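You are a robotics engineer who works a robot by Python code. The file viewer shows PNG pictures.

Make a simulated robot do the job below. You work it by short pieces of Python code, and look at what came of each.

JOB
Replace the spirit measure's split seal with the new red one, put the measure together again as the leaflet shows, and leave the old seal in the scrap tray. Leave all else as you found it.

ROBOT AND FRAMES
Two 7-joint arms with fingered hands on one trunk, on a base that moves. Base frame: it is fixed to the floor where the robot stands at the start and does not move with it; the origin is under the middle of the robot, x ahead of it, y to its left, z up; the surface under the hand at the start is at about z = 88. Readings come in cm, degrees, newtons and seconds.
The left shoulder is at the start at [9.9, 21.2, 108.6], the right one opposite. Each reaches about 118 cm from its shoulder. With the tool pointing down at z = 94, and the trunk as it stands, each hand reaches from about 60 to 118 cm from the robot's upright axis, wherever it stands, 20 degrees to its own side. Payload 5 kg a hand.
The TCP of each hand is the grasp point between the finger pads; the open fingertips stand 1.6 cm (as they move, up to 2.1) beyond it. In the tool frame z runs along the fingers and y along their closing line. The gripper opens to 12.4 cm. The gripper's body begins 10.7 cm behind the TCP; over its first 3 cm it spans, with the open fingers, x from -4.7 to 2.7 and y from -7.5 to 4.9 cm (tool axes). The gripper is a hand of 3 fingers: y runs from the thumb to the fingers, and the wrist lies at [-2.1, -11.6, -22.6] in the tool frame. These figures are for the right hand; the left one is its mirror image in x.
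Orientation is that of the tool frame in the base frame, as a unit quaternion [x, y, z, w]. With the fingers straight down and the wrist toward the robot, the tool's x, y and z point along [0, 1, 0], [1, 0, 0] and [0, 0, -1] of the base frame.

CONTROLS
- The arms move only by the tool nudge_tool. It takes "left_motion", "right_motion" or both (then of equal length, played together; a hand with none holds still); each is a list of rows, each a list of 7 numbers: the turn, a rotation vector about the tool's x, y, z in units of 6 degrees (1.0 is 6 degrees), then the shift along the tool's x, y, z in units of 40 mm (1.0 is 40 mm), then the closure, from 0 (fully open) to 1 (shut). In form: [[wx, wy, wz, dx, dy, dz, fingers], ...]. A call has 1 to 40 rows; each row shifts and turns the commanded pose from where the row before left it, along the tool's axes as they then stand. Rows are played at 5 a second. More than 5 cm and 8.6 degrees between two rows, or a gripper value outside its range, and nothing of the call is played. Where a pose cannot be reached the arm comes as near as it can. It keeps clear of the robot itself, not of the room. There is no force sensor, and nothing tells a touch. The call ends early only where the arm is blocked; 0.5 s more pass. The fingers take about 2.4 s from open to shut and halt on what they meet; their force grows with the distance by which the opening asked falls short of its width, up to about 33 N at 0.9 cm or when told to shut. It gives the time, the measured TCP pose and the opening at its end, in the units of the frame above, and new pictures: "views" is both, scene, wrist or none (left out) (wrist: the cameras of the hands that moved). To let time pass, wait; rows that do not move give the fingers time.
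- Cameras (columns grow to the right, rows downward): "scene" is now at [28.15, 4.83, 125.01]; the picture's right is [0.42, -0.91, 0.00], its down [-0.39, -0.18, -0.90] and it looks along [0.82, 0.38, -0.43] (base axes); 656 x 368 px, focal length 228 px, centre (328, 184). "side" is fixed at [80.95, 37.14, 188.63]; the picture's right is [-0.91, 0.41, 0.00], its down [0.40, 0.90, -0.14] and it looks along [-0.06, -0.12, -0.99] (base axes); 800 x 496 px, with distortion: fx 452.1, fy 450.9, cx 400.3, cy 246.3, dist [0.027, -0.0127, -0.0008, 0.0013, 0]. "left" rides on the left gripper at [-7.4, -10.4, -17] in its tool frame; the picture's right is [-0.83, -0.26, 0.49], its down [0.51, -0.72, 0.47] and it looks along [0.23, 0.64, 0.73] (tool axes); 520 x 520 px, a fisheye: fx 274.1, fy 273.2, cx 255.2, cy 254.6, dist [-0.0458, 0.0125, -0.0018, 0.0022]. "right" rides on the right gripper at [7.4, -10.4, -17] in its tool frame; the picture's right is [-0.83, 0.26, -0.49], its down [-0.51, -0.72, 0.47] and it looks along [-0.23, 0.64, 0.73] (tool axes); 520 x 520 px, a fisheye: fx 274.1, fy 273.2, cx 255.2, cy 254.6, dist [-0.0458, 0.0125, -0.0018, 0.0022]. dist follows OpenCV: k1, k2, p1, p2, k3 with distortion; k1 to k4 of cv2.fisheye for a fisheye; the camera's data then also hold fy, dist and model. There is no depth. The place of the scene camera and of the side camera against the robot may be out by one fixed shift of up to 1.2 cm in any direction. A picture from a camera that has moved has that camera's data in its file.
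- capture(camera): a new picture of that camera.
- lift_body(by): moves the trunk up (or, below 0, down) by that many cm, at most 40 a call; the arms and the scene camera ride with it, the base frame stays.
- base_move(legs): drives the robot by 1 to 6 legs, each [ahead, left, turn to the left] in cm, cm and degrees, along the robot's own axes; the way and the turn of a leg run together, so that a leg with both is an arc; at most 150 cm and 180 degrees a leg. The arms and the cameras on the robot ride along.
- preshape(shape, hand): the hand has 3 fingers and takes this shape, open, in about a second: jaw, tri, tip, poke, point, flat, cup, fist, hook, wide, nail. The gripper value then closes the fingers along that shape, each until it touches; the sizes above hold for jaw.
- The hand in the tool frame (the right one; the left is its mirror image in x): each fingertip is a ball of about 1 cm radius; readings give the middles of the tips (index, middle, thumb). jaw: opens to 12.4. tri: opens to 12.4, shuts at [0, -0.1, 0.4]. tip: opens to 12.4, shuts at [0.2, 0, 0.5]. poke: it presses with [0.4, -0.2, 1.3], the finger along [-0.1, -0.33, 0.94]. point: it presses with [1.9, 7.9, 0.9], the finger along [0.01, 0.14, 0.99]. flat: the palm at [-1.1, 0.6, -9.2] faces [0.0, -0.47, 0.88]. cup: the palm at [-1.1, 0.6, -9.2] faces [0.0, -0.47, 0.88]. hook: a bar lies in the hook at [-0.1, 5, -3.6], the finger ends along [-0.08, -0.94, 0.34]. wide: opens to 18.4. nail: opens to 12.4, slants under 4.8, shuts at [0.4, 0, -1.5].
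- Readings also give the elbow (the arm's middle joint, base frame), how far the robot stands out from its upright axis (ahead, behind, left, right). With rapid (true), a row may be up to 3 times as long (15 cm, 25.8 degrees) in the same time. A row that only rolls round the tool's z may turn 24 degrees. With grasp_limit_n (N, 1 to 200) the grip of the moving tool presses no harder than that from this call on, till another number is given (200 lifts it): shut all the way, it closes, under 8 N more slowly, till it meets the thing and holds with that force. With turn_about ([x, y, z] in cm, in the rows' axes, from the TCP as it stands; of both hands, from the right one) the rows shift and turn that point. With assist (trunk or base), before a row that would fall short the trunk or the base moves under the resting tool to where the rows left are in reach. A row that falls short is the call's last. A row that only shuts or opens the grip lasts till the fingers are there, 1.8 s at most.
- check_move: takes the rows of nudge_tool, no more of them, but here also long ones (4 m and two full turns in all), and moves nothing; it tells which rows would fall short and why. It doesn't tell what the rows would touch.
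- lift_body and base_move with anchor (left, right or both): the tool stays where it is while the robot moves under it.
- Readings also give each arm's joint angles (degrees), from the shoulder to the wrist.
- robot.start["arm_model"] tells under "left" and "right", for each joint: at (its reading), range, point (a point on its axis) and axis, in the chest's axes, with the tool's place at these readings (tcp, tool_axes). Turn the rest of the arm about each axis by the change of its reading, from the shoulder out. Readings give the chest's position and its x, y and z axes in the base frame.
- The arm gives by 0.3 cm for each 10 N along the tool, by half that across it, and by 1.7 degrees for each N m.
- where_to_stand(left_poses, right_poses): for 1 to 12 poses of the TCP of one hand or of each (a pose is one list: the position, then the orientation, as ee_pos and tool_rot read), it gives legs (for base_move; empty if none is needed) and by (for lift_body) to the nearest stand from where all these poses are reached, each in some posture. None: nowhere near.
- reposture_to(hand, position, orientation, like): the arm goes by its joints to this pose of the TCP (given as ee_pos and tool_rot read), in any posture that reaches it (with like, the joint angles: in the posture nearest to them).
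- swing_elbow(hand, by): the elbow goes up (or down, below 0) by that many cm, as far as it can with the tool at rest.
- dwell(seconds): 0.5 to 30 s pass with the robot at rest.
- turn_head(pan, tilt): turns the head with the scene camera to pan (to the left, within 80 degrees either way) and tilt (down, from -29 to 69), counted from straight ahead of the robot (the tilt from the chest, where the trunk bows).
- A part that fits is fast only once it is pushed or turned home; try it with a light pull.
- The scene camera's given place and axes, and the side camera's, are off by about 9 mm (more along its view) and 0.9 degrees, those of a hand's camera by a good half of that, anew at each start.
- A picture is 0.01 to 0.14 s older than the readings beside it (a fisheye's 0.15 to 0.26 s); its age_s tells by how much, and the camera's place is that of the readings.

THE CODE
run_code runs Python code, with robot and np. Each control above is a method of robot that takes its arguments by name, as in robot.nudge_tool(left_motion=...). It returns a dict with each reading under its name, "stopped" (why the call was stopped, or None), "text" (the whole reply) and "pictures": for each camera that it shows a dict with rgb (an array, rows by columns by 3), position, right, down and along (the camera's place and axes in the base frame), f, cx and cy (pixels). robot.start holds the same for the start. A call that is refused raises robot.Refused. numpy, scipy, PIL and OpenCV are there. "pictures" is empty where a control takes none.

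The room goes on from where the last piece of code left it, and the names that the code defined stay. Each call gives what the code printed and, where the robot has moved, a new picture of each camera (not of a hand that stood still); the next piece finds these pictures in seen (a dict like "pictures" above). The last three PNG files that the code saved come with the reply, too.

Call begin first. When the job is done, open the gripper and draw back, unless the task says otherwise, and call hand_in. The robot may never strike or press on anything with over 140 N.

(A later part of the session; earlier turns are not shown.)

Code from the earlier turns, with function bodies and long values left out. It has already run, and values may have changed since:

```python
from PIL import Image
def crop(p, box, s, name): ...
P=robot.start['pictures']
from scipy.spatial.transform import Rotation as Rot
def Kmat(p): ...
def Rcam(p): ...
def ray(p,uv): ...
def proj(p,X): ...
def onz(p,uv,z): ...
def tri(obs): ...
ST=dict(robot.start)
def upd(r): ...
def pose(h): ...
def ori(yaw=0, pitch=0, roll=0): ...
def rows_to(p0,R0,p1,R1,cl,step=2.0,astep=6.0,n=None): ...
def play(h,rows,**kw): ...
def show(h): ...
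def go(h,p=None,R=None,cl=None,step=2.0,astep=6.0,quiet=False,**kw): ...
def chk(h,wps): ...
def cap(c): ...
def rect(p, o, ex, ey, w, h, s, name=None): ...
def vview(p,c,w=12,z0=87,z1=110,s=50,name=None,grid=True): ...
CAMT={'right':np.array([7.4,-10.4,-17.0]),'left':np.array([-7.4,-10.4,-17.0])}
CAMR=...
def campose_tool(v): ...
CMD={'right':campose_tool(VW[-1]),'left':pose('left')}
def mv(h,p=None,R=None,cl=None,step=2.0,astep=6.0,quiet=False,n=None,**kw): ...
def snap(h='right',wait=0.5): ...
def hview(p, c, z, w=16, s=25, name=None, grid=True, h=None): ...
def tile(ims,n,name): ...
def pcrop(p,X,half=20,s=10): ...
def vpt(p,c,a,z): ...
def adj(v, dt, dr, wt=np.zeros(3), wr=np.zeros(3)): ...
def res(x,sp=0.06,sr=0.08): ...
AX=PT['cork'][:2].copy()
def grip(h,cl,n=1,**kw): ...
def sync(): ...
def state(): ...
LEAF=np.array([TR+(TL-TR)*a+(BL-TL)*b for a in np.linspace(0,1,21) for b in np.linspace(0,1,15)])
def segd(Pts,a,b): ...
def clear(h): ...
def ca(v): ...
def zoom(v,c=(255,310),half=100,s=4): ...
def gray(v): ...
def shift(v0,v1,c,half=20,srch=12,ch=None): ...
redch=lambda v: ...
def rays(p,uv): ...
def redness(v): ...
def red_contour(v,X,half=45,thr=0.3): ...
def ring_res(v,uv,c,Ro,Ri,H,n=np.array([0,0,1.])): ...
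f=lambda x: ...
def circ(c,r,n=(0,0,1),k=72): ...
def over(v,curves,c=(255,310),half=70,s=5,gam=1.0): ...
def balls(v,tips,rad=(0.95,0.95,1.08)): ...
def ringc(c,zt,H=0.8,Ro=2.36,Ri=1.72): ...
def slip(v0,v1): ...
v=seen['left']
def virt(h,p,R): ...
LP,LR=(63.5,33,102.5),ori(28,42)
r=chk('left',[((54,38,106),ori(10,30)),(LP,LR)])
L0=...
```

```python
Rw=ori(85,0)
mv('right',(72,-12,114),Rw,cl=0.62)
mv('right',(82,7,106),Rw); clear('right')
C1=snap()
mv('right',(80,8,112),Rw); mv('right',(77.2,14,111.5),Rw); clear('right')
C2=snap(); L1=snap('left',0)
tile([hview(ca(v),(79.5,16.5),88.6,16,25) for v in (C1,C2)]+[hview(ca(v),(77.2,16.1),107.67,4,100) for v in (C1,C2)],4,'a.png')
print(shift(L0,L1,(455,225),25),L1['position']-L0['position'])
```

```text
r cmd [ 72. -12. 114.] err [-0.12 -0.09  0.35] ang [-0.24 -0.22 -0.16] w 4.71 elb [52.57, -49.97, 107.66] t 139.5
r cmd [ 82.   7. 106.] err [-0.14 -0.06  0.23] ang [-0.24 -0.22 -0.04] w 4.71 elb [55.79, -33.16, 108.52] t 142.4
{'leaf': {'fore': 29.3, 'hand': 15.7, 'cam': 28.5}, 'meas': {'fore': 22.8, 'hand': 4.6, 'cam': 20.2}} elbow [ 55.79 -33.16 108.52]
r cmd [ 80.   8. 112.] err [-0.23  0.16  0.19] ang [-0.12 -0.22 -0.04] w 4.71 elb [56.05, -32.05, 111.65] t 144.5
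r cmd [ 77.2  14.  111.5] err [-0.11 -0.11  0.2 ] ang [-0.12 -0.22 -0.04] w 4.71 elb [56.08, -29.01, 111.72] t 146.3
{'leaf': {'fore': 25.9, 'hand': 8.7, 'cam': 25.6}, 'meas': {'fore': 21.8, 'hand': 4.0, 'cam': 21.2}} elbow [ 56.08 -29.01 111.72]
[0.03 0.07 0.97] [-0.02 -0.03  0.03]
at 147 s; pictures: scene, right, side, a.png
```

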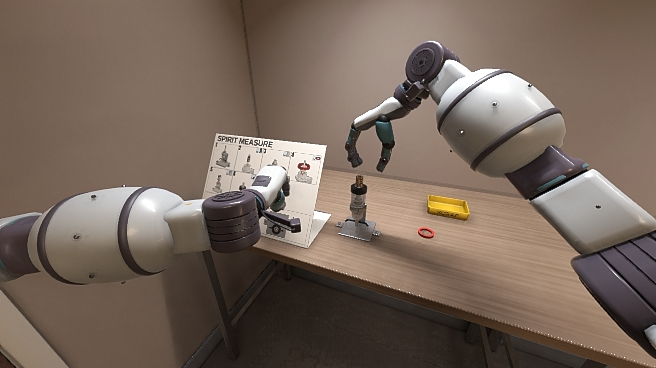

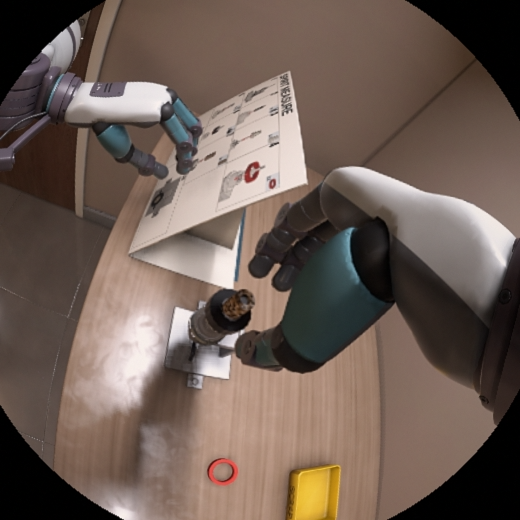

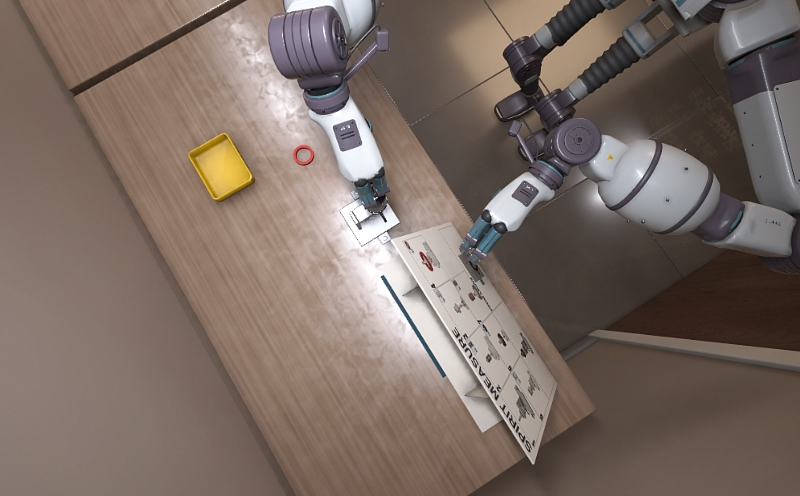

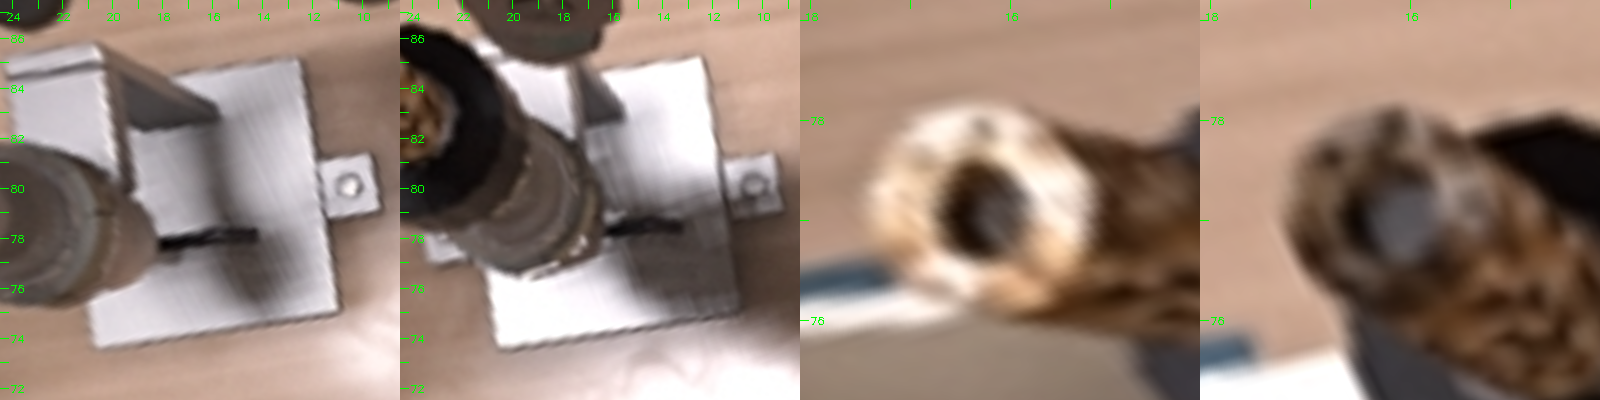

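```python
AX=np.array([77.1,16.2])
def rebase(vs,h='right'):
    e=np.mean([0.5*(campose_tool(v)[0]+v['tp'])-v['cp'] for v in vs],0)
    a=np.mean([0.5*((campose_tool(v)[1]*v['cR'].inv()).as_rotvec()+(v['tR']*v['cR'].inv()).as_rotvec()) for v in vs],0)
    CMD[h]=(CMD[h][0]+e,Rot.from_rotvec(a)*CMD[h][1]); print('rebase',e,np.degrees(a))
rebase([C1,C2])
LREF=adj(L0,np.zeros(3),np.zeros(3),np.array([0,-0.86,-0.08]),np.array([-0.1,0,0]))
def lv(v=None):
    # left picture with the fixed, registered pose; small drifts are taken out with the leaflet as reference
    v=v or snap('left',0); q=dict(LREF); q['rgb']=v['rgb']
    s=shift(L0,v,(275,195),28,8); q['cx']=LREF['cx']+s[0]; q['cy']=LREF['cy']+s[1]; q['drift']=s
    return q
def lview(q,z0=95,z1=113,w=12,s=45): return vview(q,AX,w=w,z0=z0,z1=z1,s=s)
def both(name='a.png',z0=95,z1=113,curves=None,wait=0.5,gam=0.75):
    v=snap('right',wait); q=lv(); a=lview(q,z0,z1,s=int(810/(z1-z0))); b=over(ca(v),curves or [],half=81,s=5,gam=gam)
    H=min(a.shape[0],b.shape[0]); Image.fromarray(np.hstack([a[:H],b[:H]])).save(name)
    print('tcp',campose_tool(v)[0],v['tp'],'w',ST['right_gripper_width'],ST['right_fingertips'],'drift',q['drift']); return v,q
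yh=Rw.apply([0,1,0])[:2]
gc=AX-0.21*yh
mv('right',(*gc,111),Rw,cl=0.68)
mv('right',(*gc,106.85),Rw,step=1)
K0,KL0=both(curves=[(circ([*AX,107.67],1.03),(0,255,0)),(circ([*AX,104.47],2.35),(0,255,0))])
```

```text
rebase [-0.14 -0.04  0.28] [-0.1  -0.24 -0.06]
r cmd [ 77.08  15.99 111.  ] err [ 0.04  0.02 -0.16] ang [ 0.24  0.22 -0.16] w 4.13 elb [55.75, -27.13, 111.28] t 147.8
r cmd [ 77.08  15.99 106.85] err [ 0.01  0.24 -0.36] ang [ 0.24  0.22 -0.16] w 4.12 elb [55.67, -27.89, 109.03] t 149.9
tcp [ 77.09  16.14 106.62] [ 77.09  16.23 106.48] w 4.12 [[1.21, 3.0, 0.48], [-1.18, 2.93, 0.53], [-0.01, -3.08, 0.32]] drift [-0.11  0.07  0.99]
at 150 s; pictures: scene, right, side, a.png
```

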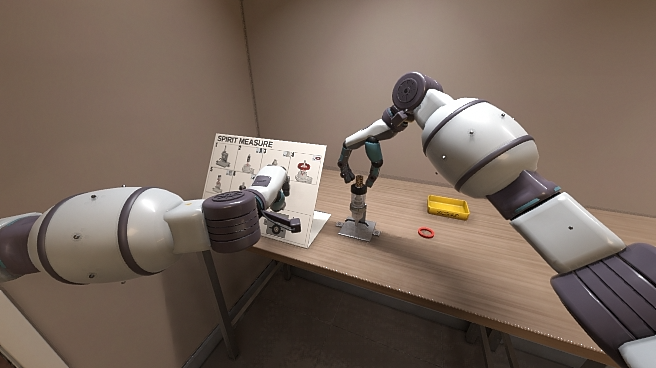

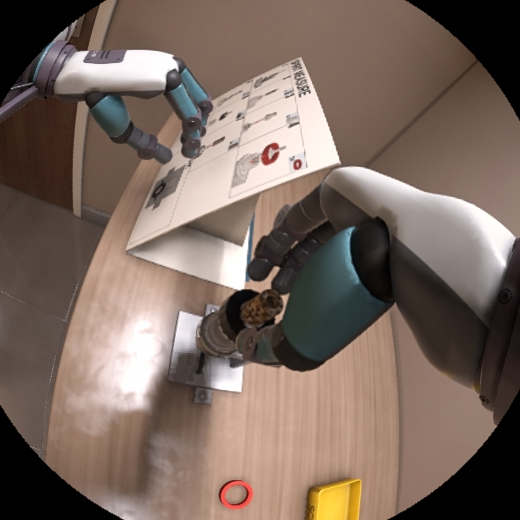

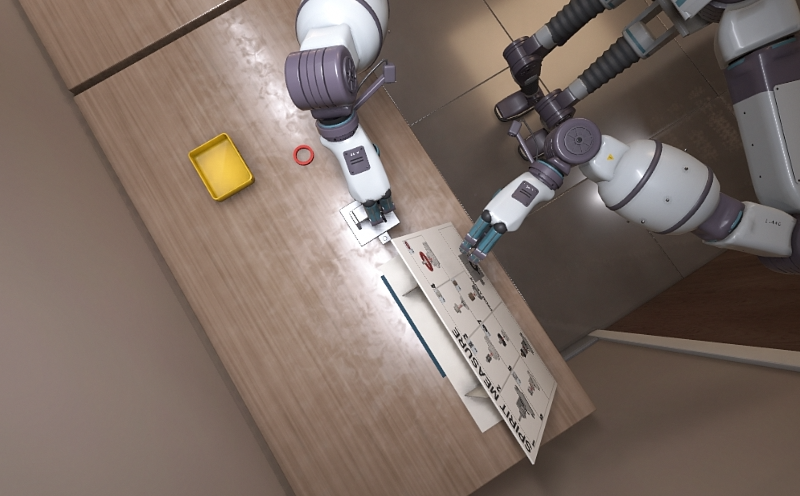

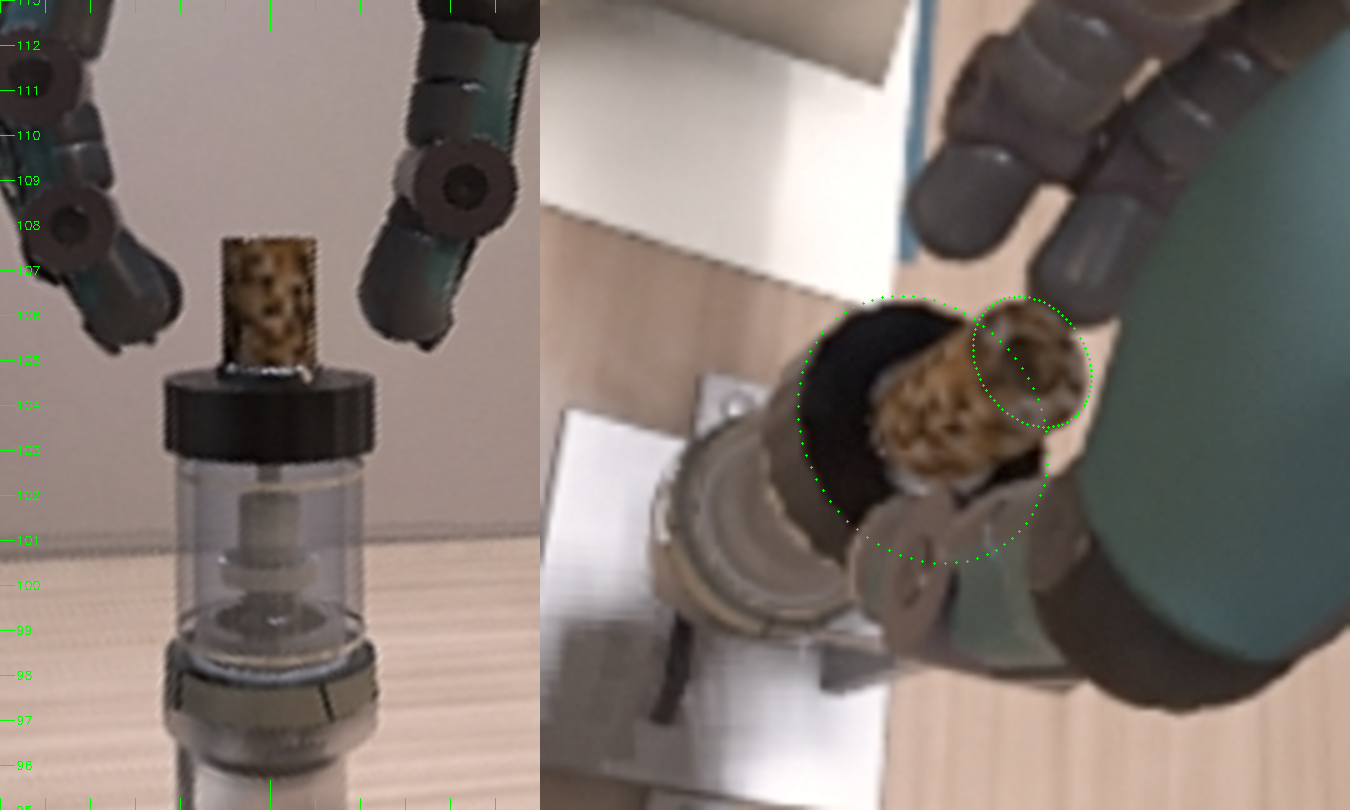

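```python
def nud(d,**kw): return mv('right',CMD['right'][0]+np.array(d,float),**kw)
nud((0,-0.15,0.1),quiet=True)
grip('right',1.0,1,grasp_limit_n=12); grip('right',1.0,2)
K1,KL1=both('a.png')
nud((0,0,0.6),step=0.2)
K2,KL2=both('b.png')
```

```text
cl 1.0 w 1.19 [[1.25, 1.15, 0.52], [-1.34, 1.41, 0.47], [0.02, -1.84, 0.4]]
cl 1.0 w 1.22 [[1.25, 1.15, 0.52], [-1.21, 1.45, 0.4], [0.02, -1.84, 0.4]]
tcp [ 77.21  16.09 106.78] [ 77.23  16.17 106.73] w 1.22 [[1.25, 1.15, 0.52], [-1.21, 1.45, 0.4], [0.02, -1.84, 0.4]] drift [-0.07  0.    1.  ]
r cmd [ 77.08  15.84 107.55] err [ 0.15  0.15 -0.19] ang [ 0.35  0.1  -0.16] w 1.17 elb [55.35, -27.64, 109.05] t 155.0
tcp [ 77.22  16.12 107.38] [ 77.24  16.01 107.32] w 1.16 [[1.32, 1.21, 0.56], [-1.21, 1.45, 0.4], [0.02, -1.84, 0.4]] drift [-0.26 -0.    0.98]
at 155 s; pictures: scene, right, side, a.png, b.png
```

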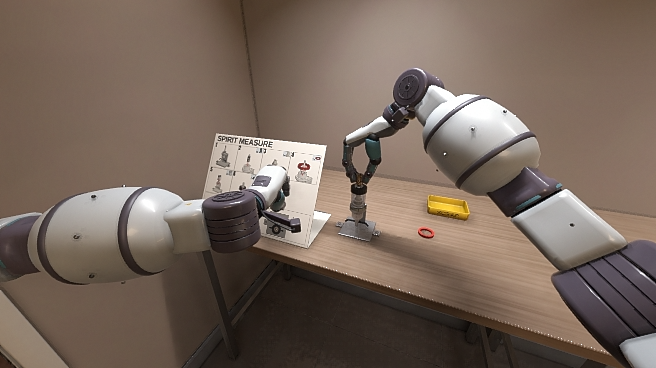

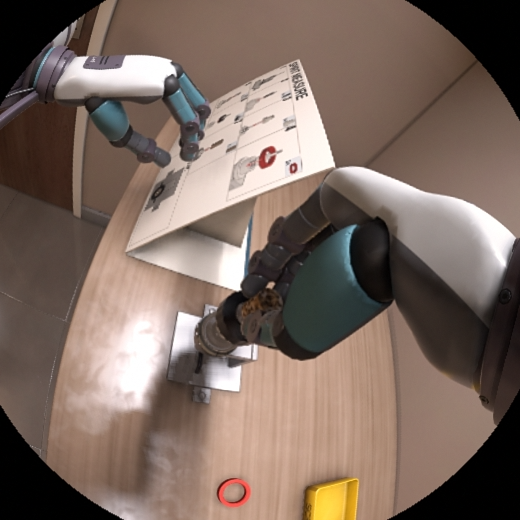

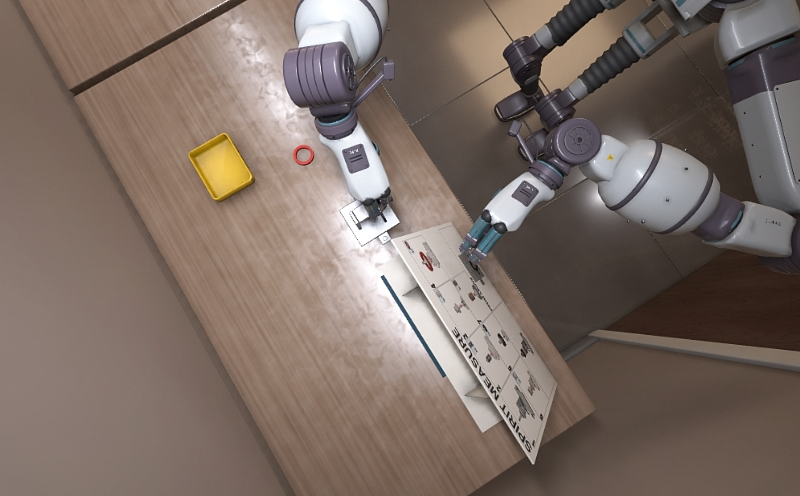

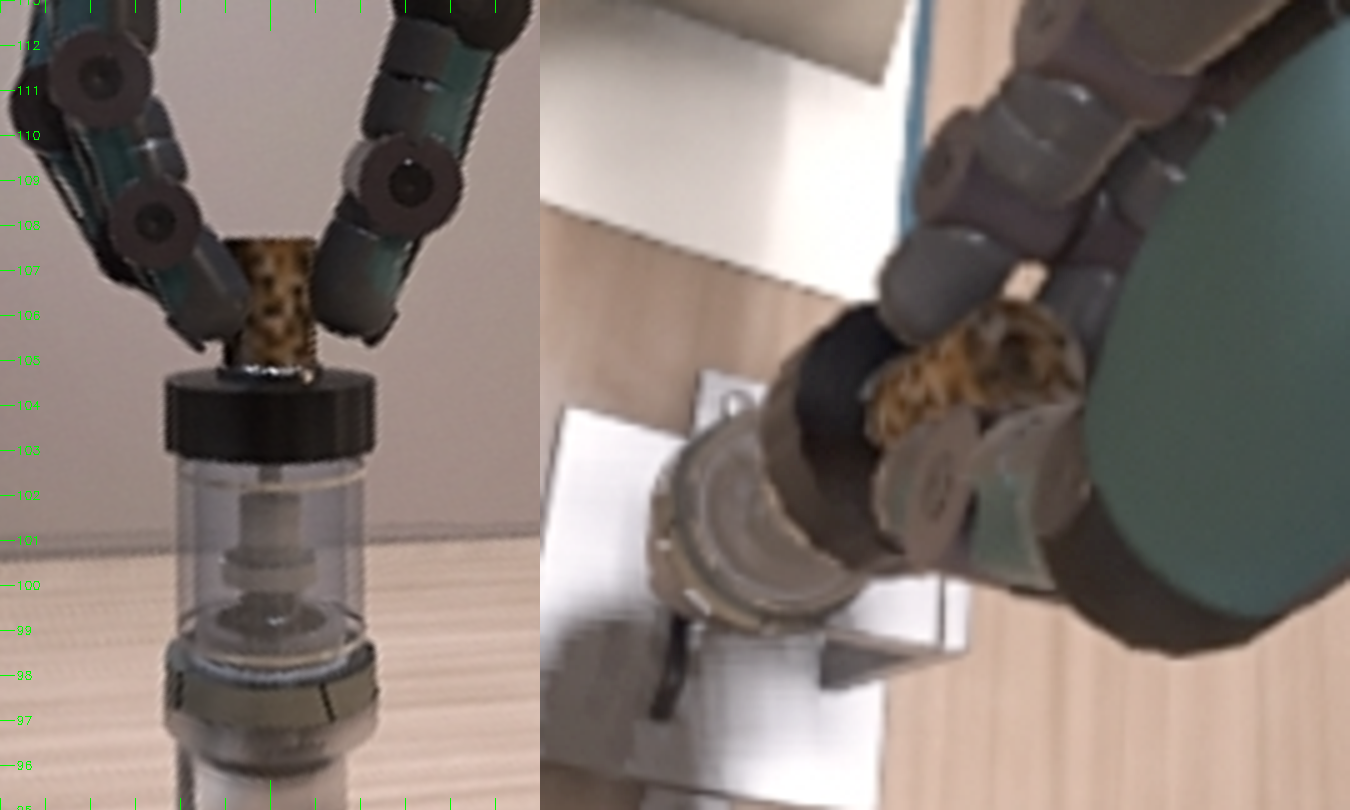

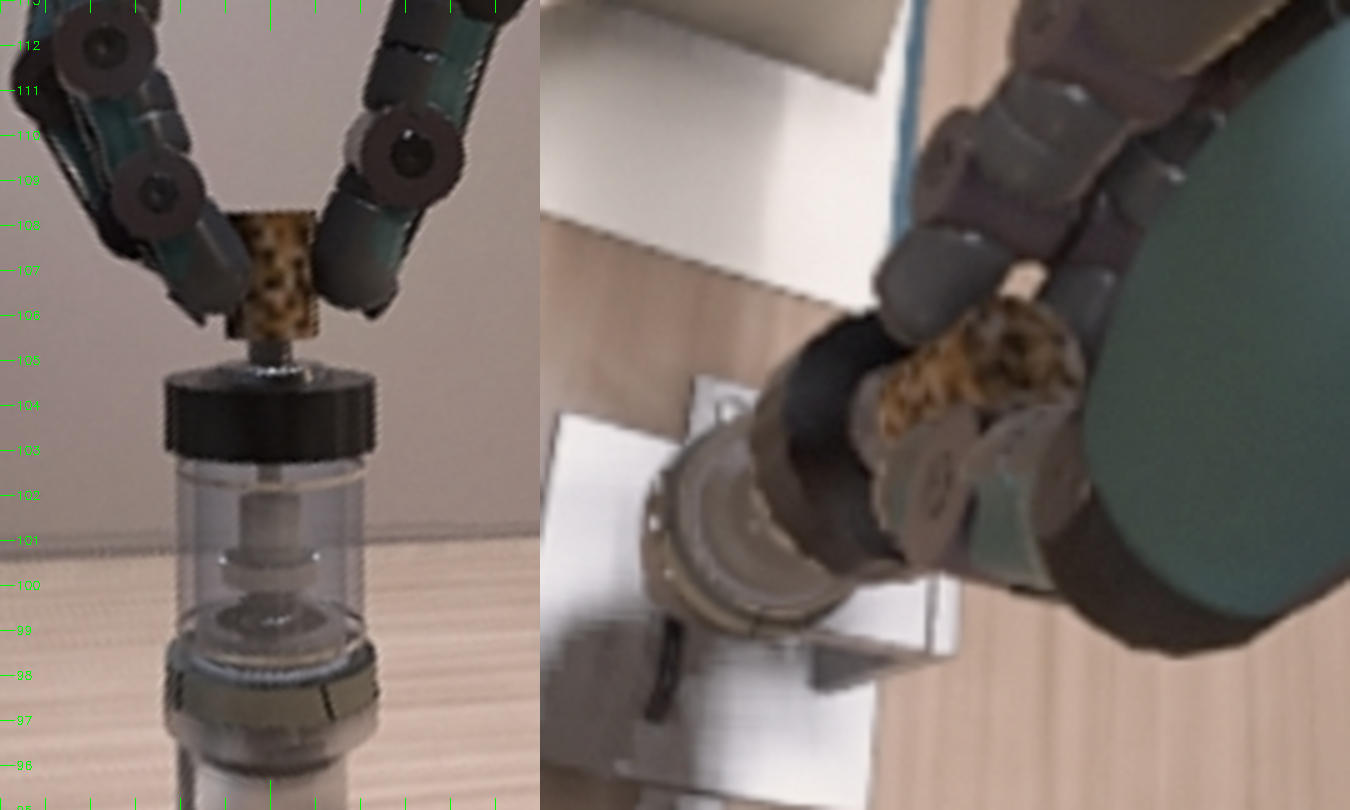

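```python
nud((0,0,1.6),step=0.4); K3,KL3=both('a.png')
nud((0,0,1.0),step=0.4); K4,KL4=both('b.png'); CORK_CMD=CMD['right'][0].copy()
```

```text
r cmd [ 77.08  15.84 109.15] err [ 0.11  0.04 -0.18] ang [ 0.24  0.22 -0.16] w 1.16 elb [55.54, -27.49, 110.05] t 156.6
tcp [ 77.27  16.06 108.93] [ 77.2   15.89 108.96] w 1.16 [[1.32, 1.21, 0.56], [-1.17, 1.4, 0.53], [0.02, -1.84, 0.4]] drift [-0.11  0.02  1.  ]
r cmd [ 77.08  15.84 110.15] err [-0.06 -0.02 -0.09] ang [ 0.24  0.22 -0.16] w 1.15 elb [55.63, -27.17, 110.91] t 158.0
tcp [ 77.09  15.92 110.  ] [ 77.03  15.83 110.08] w 1.15 [[1.32, 1.21, 0.56], [-1.17, 1.4, 0.53], [0.02, -1.84, 0.4]] drift [-0.12  0.06  0.99]
at 159 s; pictures: scene, right, side, a.png, b.png
```

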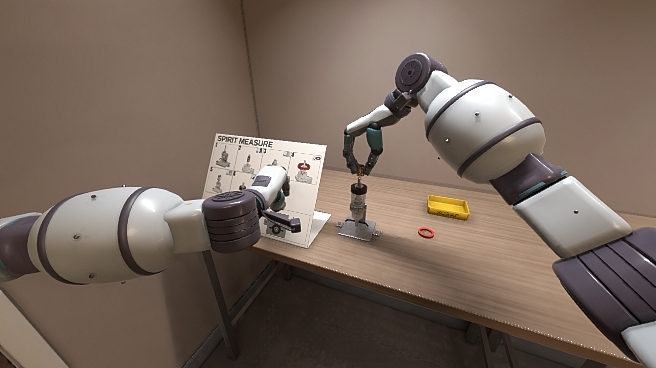

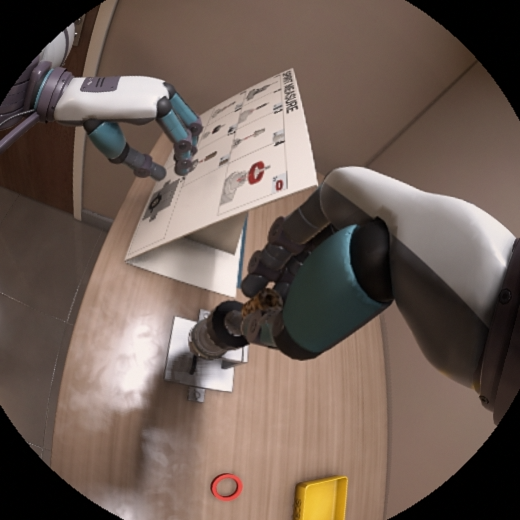

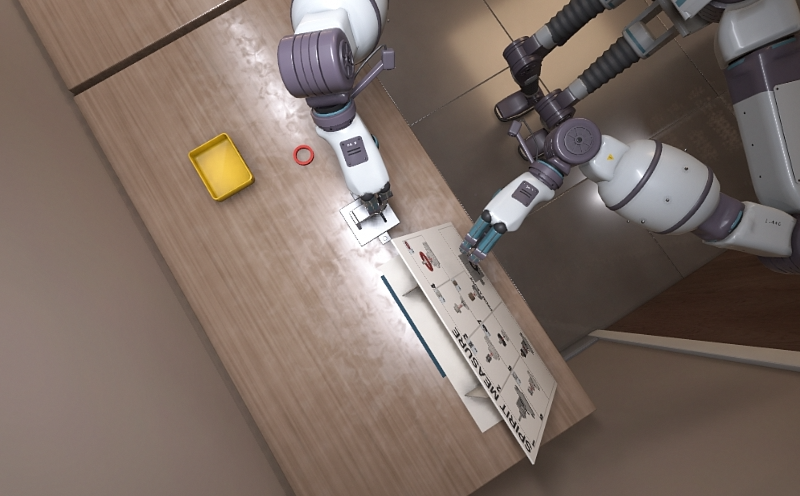

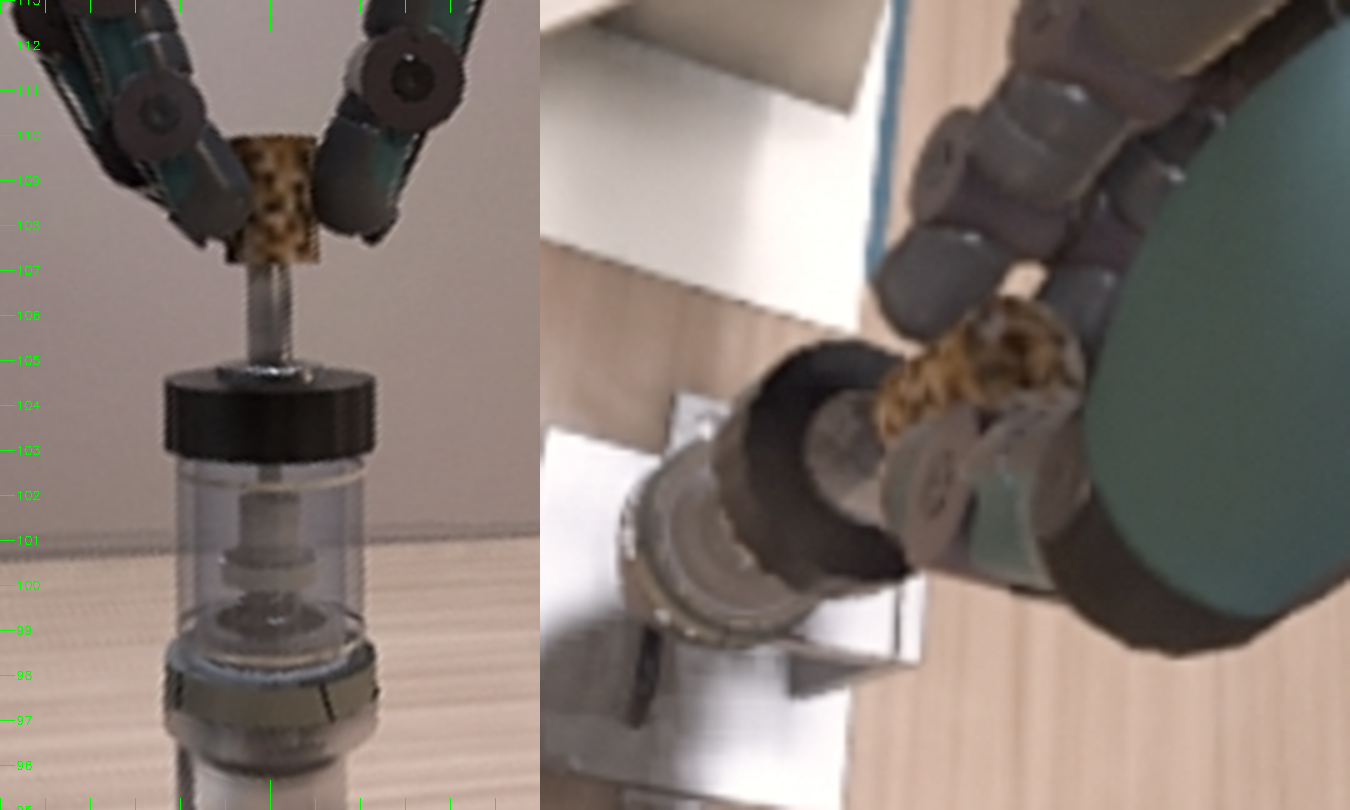

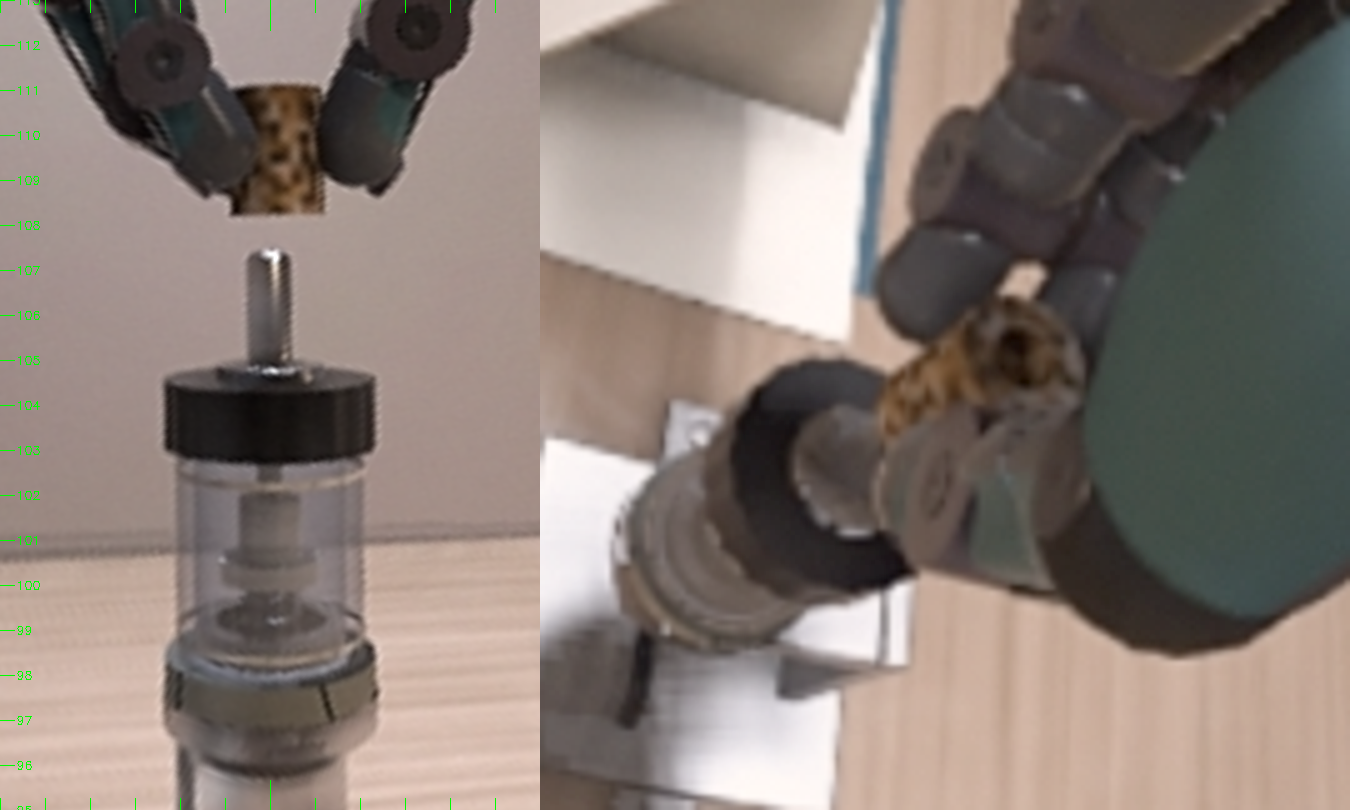

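```python
nud((0,0,1.5),quiet=True)
mv('right',(80,0,111.5),Rw); mv('right',(85,-15,95),Rw); clear('right')
mv('right',(85,-15,90.6),Rw,step=1); v0=snap(); print(campose_tool(v0)[0])
for z in (90.3,90.1,89.9):
    mv('right',(85,-15,z),Rw,quiet=True); v=snap(); print(z,campose_tool(v)[0],v['tp'],shift(v0,v,(264,301),9,5))
Image.fromarray(zoom(v,half=81,s=5)).save('a.png')
```

```text
r cmd [ 80.    0.  111.5] err [ 0.07 -0.03 -0.28] ang [ 0.35  0.21 -0.16] w 1.03 elb [55.79, -39.02, 109.26] t 162.1
r cmd [ 85. -15.  95.] err [-0.01  0.03 -0.29] ang [ 0.24  0.22 -0.16] w 1.0 elb [51.23, -48.61, 99.98] t 165.0
{'leaf': {'fore': 48.7, 'hand': 38.6, 'cam': 48.7}, 'meas': {'fore': 37.2, 'hand': 25.3, 'cam': 36.3}} elbow [ 51.23 -48.61  99.98]
r cmd [ 85.  -15.   90.6] err [ 0.1  -0.02 -0.43] ang [ 0.24  0.22 -0.16] w 0.99 elb [50.5, -49.02, 98.82] t 166.4
[ 85.01 -14.96  90.38]
90.3 [ 84.86 -14.94  90.07] [ 84.97 -14.9   90.07] [0.04 0.12 0.98]
90.1 [ 84.85 -14.99  90.11] [ 84.96 -14.91  90.02] [0.13 0.23 0.96]
89.9 [ 84.82 -15.02  89.96] [ 84.97 -14.98  89.9 ] [ 0.19 -0.06  0.97]
at 170 s; pictures: scene, right, side, a.png
```

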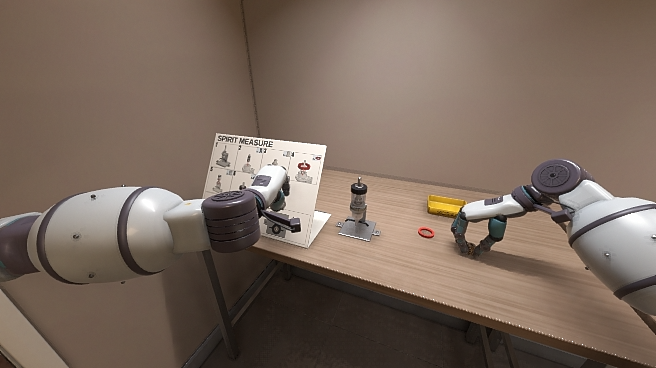

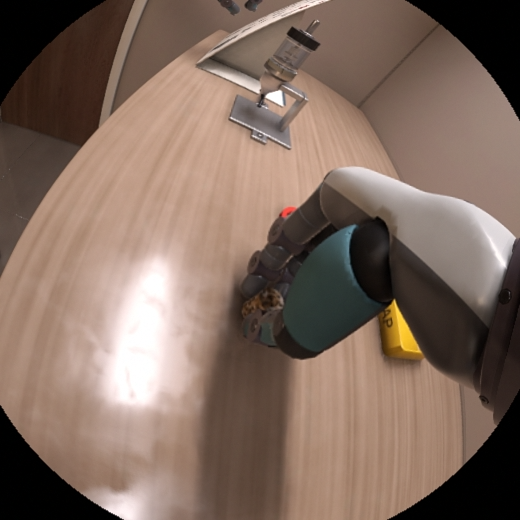

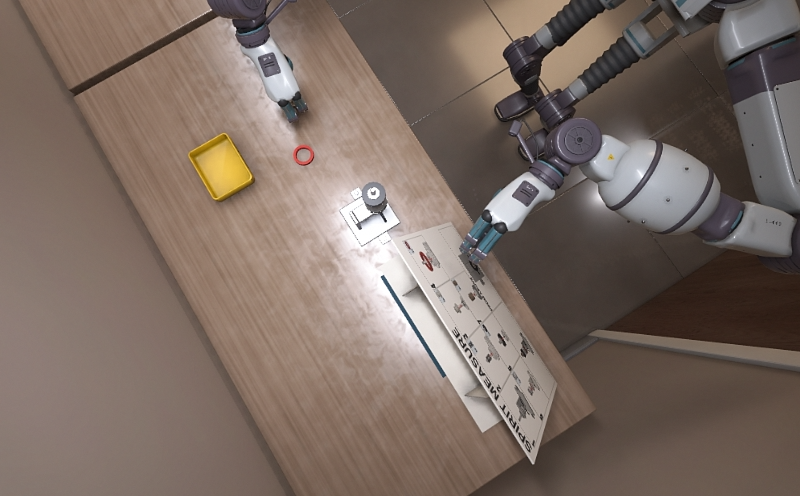

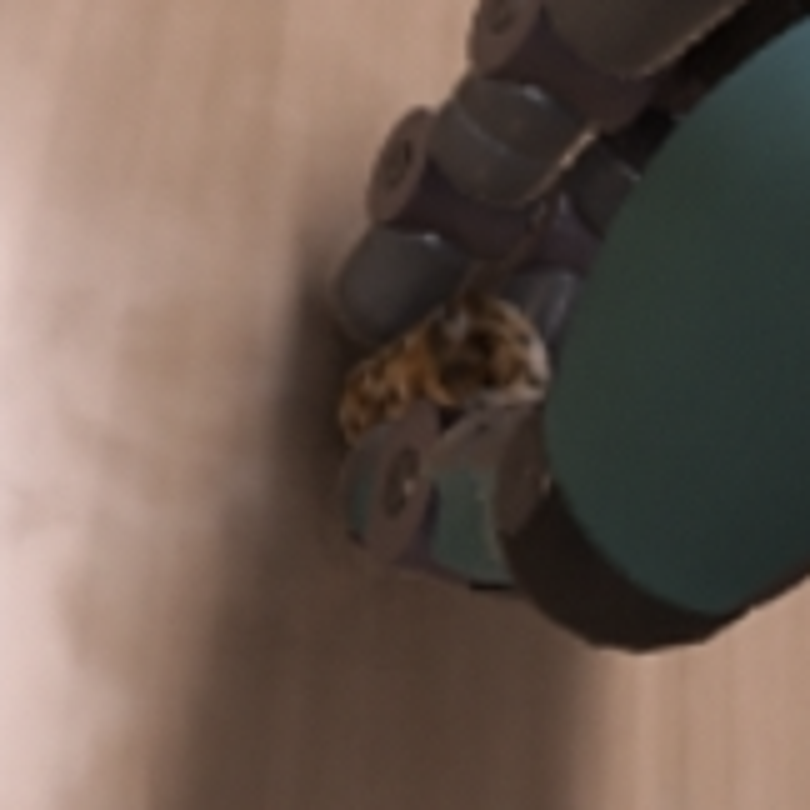

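```python
nud((0,0,0.15),quiet=True)
grip('right',0.84,2); grip('right',0.68,2)
CORK_PUT=CMD['right'][0].copy(); KP=snap()
nud((0,0,6),step=1.5); v=snap(); KP2=v
hv=hview(ca(v),(85,-14.8),91.0,8,100)
Image.fromarray(np.hstack([hv,zoom(v,half=80,s=5)])).save('b.png')
gcap=AX-0.115*yh
mv('right',(80,0,111.5),Rw,cl=0.45); mv('right',(*gcap,111.5),Rw); 
mv('right',(*gcap,104.4),Rw,step=1); clear('right')
M0,ML0=both('a.png',curves=[(circ([*AX,104.47],2.35),(0,255,0))])
```

```text
cl 0.84 w 1.96 [[1.31, 1.77, 0.47], [-1.15, 1.85, 0.49], [0.01, -2.18, 0.27]]
cl 0.68 w 3.77 [[1.33, 2.9, 0.54], [-1.23, 2.93, 0.39], [0.01, -3.0, 0.3]]
r cmd [ 85.   -15.    96.05] err [ 0.04  0.01 -0.13] ang [ 0.34 -0.01 -0.04] w 3.77 elb [51.27, -48.53, 101.34] t 175.5
r cmd [ 80.    0.  111.5] err [ 0.09  0.21 -0.59] ang [ 0.23  0.1  -0.04] w 6.67 elb [55.6, -38.31, 109.33] t 178.8
r cmd [ 77.09  16.09 111.5 ] err [ 0.08 -0.08 -0.33] ang [ 0.23  0.1  -0.04] w 6.67 elb [55.68, -26.93, 111.87] t 181.1
r cmd [ 77.09  16.09 104.4 ] err [-0.08 -0.02 -0.22] ang [ 0.35  0.1  -0.04] w 6.67 elb [55.22, -28.51, 107.34] t 183.1
{'leaf': {'fore': 20.0, 'hand': 6.0, 'cam': 20.9}, 'meas': {'fore': 15.2, 'hand': -3.7, 'cam': 14.3}} elbow [ 55.22 -28.51 107.34]
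tcp [ 77.04  16.06 104.21] [ 77.03  16.05 104.17] w 6.67 [[1.3, 4.36, 0.49], [-1.16, 4.37, 0.53], [0.07, -4.47, 0.34]] drift [-0.11  0.06  0.99]
at 184 s; pictures: scene, right, side, b.png, a.png
```

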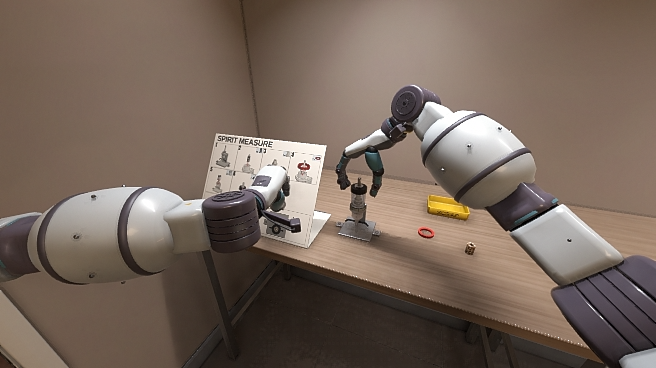

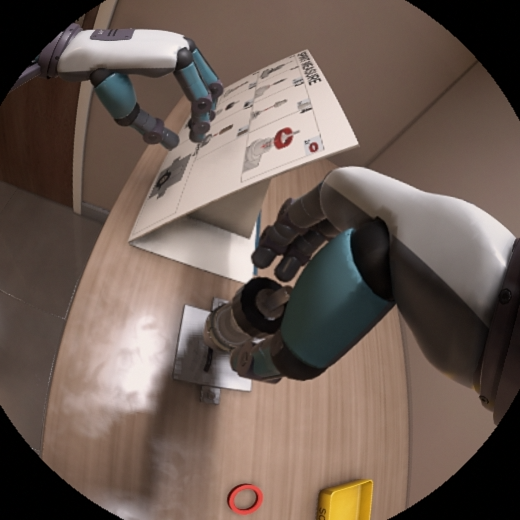

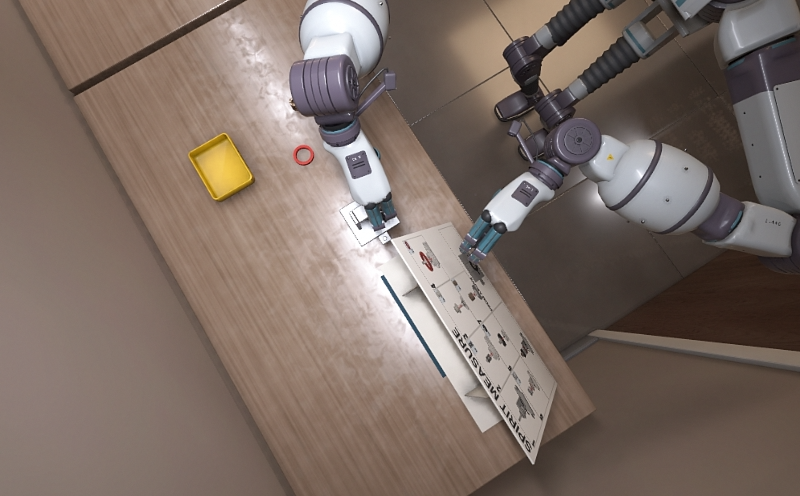

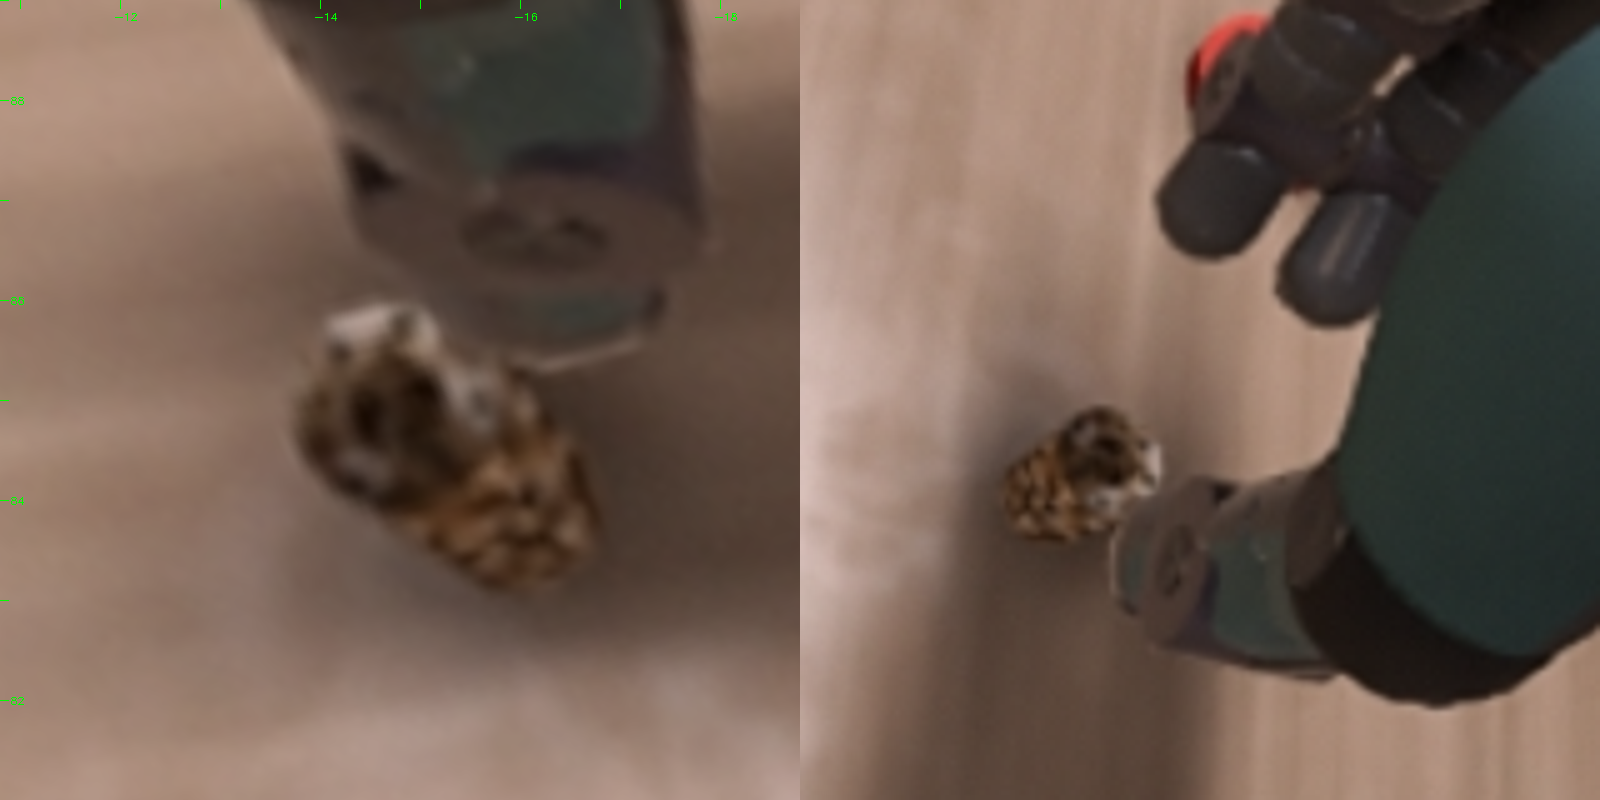

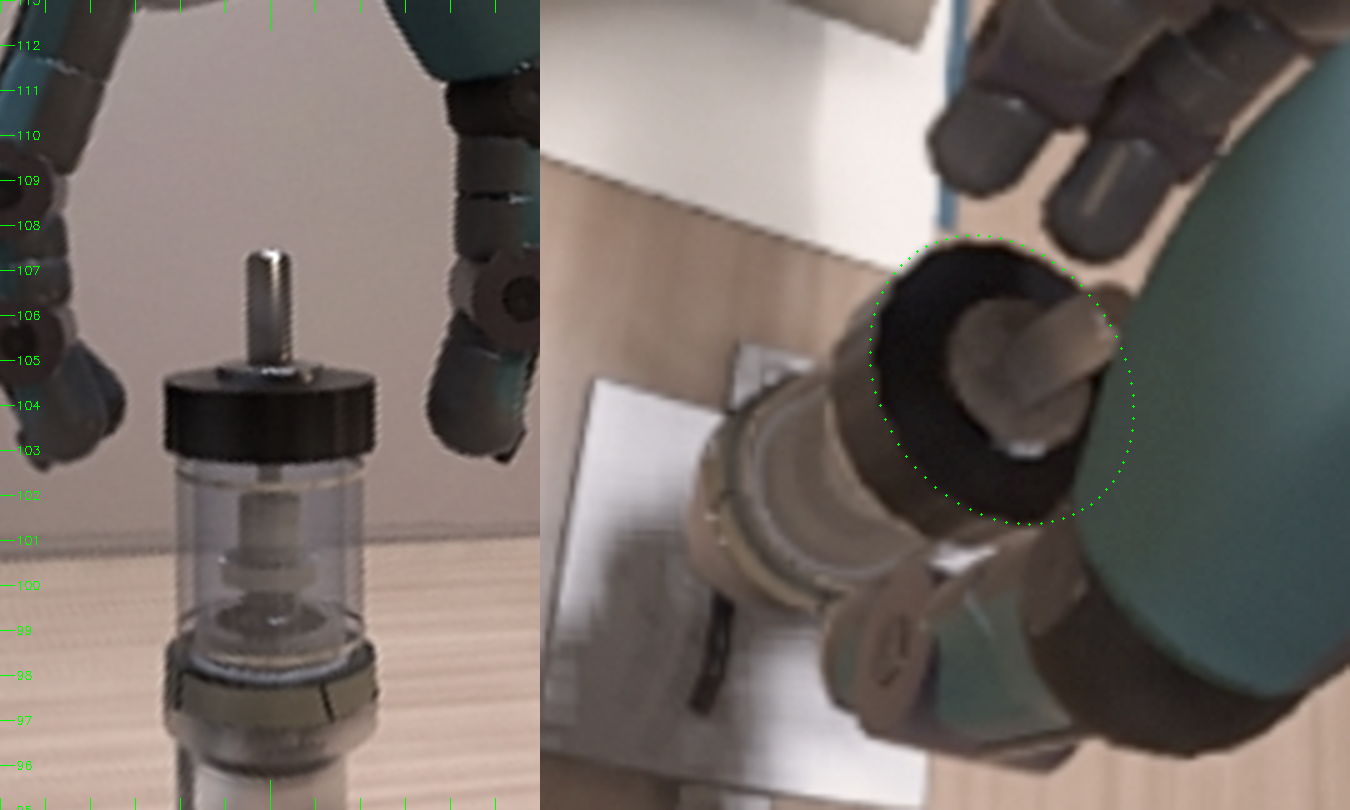

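```python
nud((0.04,0.03,0.3),quiet=True)
grip('right',1.0,1,grasp_limit_n=12); grip('right',1.0,2)
M1,ML1=both('a.png')
nud((0,0,0.45),step=0.15)
M2,ML2=both('b.png')
```

```text
cl 1.0 w 3.87 [[1.19, 2.65, 0.48], [-1.28, 2.88, 0.54], [-0.07, -3.01, 0.28]]
cl 1.0 w 3.83 [[1.22, 2.64, 0.55], [-1.29, 2.81, 0.51], [-0.07, -3.01, 0.28]]
tcp [ 77.04  16.15 104.44] [ 77.07  16.13 104.38] w 3.83 [[1.22, 2.64, 0.55], [-1.29, 2.81, 0.51], [-0.07, -3.01, 0.28]] drift [-0.07 -0.04  1.  ]
r cmd [ 77.13  16.12 105.15] err [-0.09  0.05 -0.76] ang [ 0.23  0.1  -0.04] w 3.78 elb [55.34, -27.93, 107.39] t 187.6
tcp [ 77.17  16.13 104.49] [ 77.07  16.17 104.41] w 3.74 [[1.35, 2.58, 0.5], [-1.28, 2.73, 0.53], [0.1, -3.14, 0.39]] drift [-0.37 -0.19  0.98]
at 188 s; pictures: scene, right, side, a.png, b.png
```

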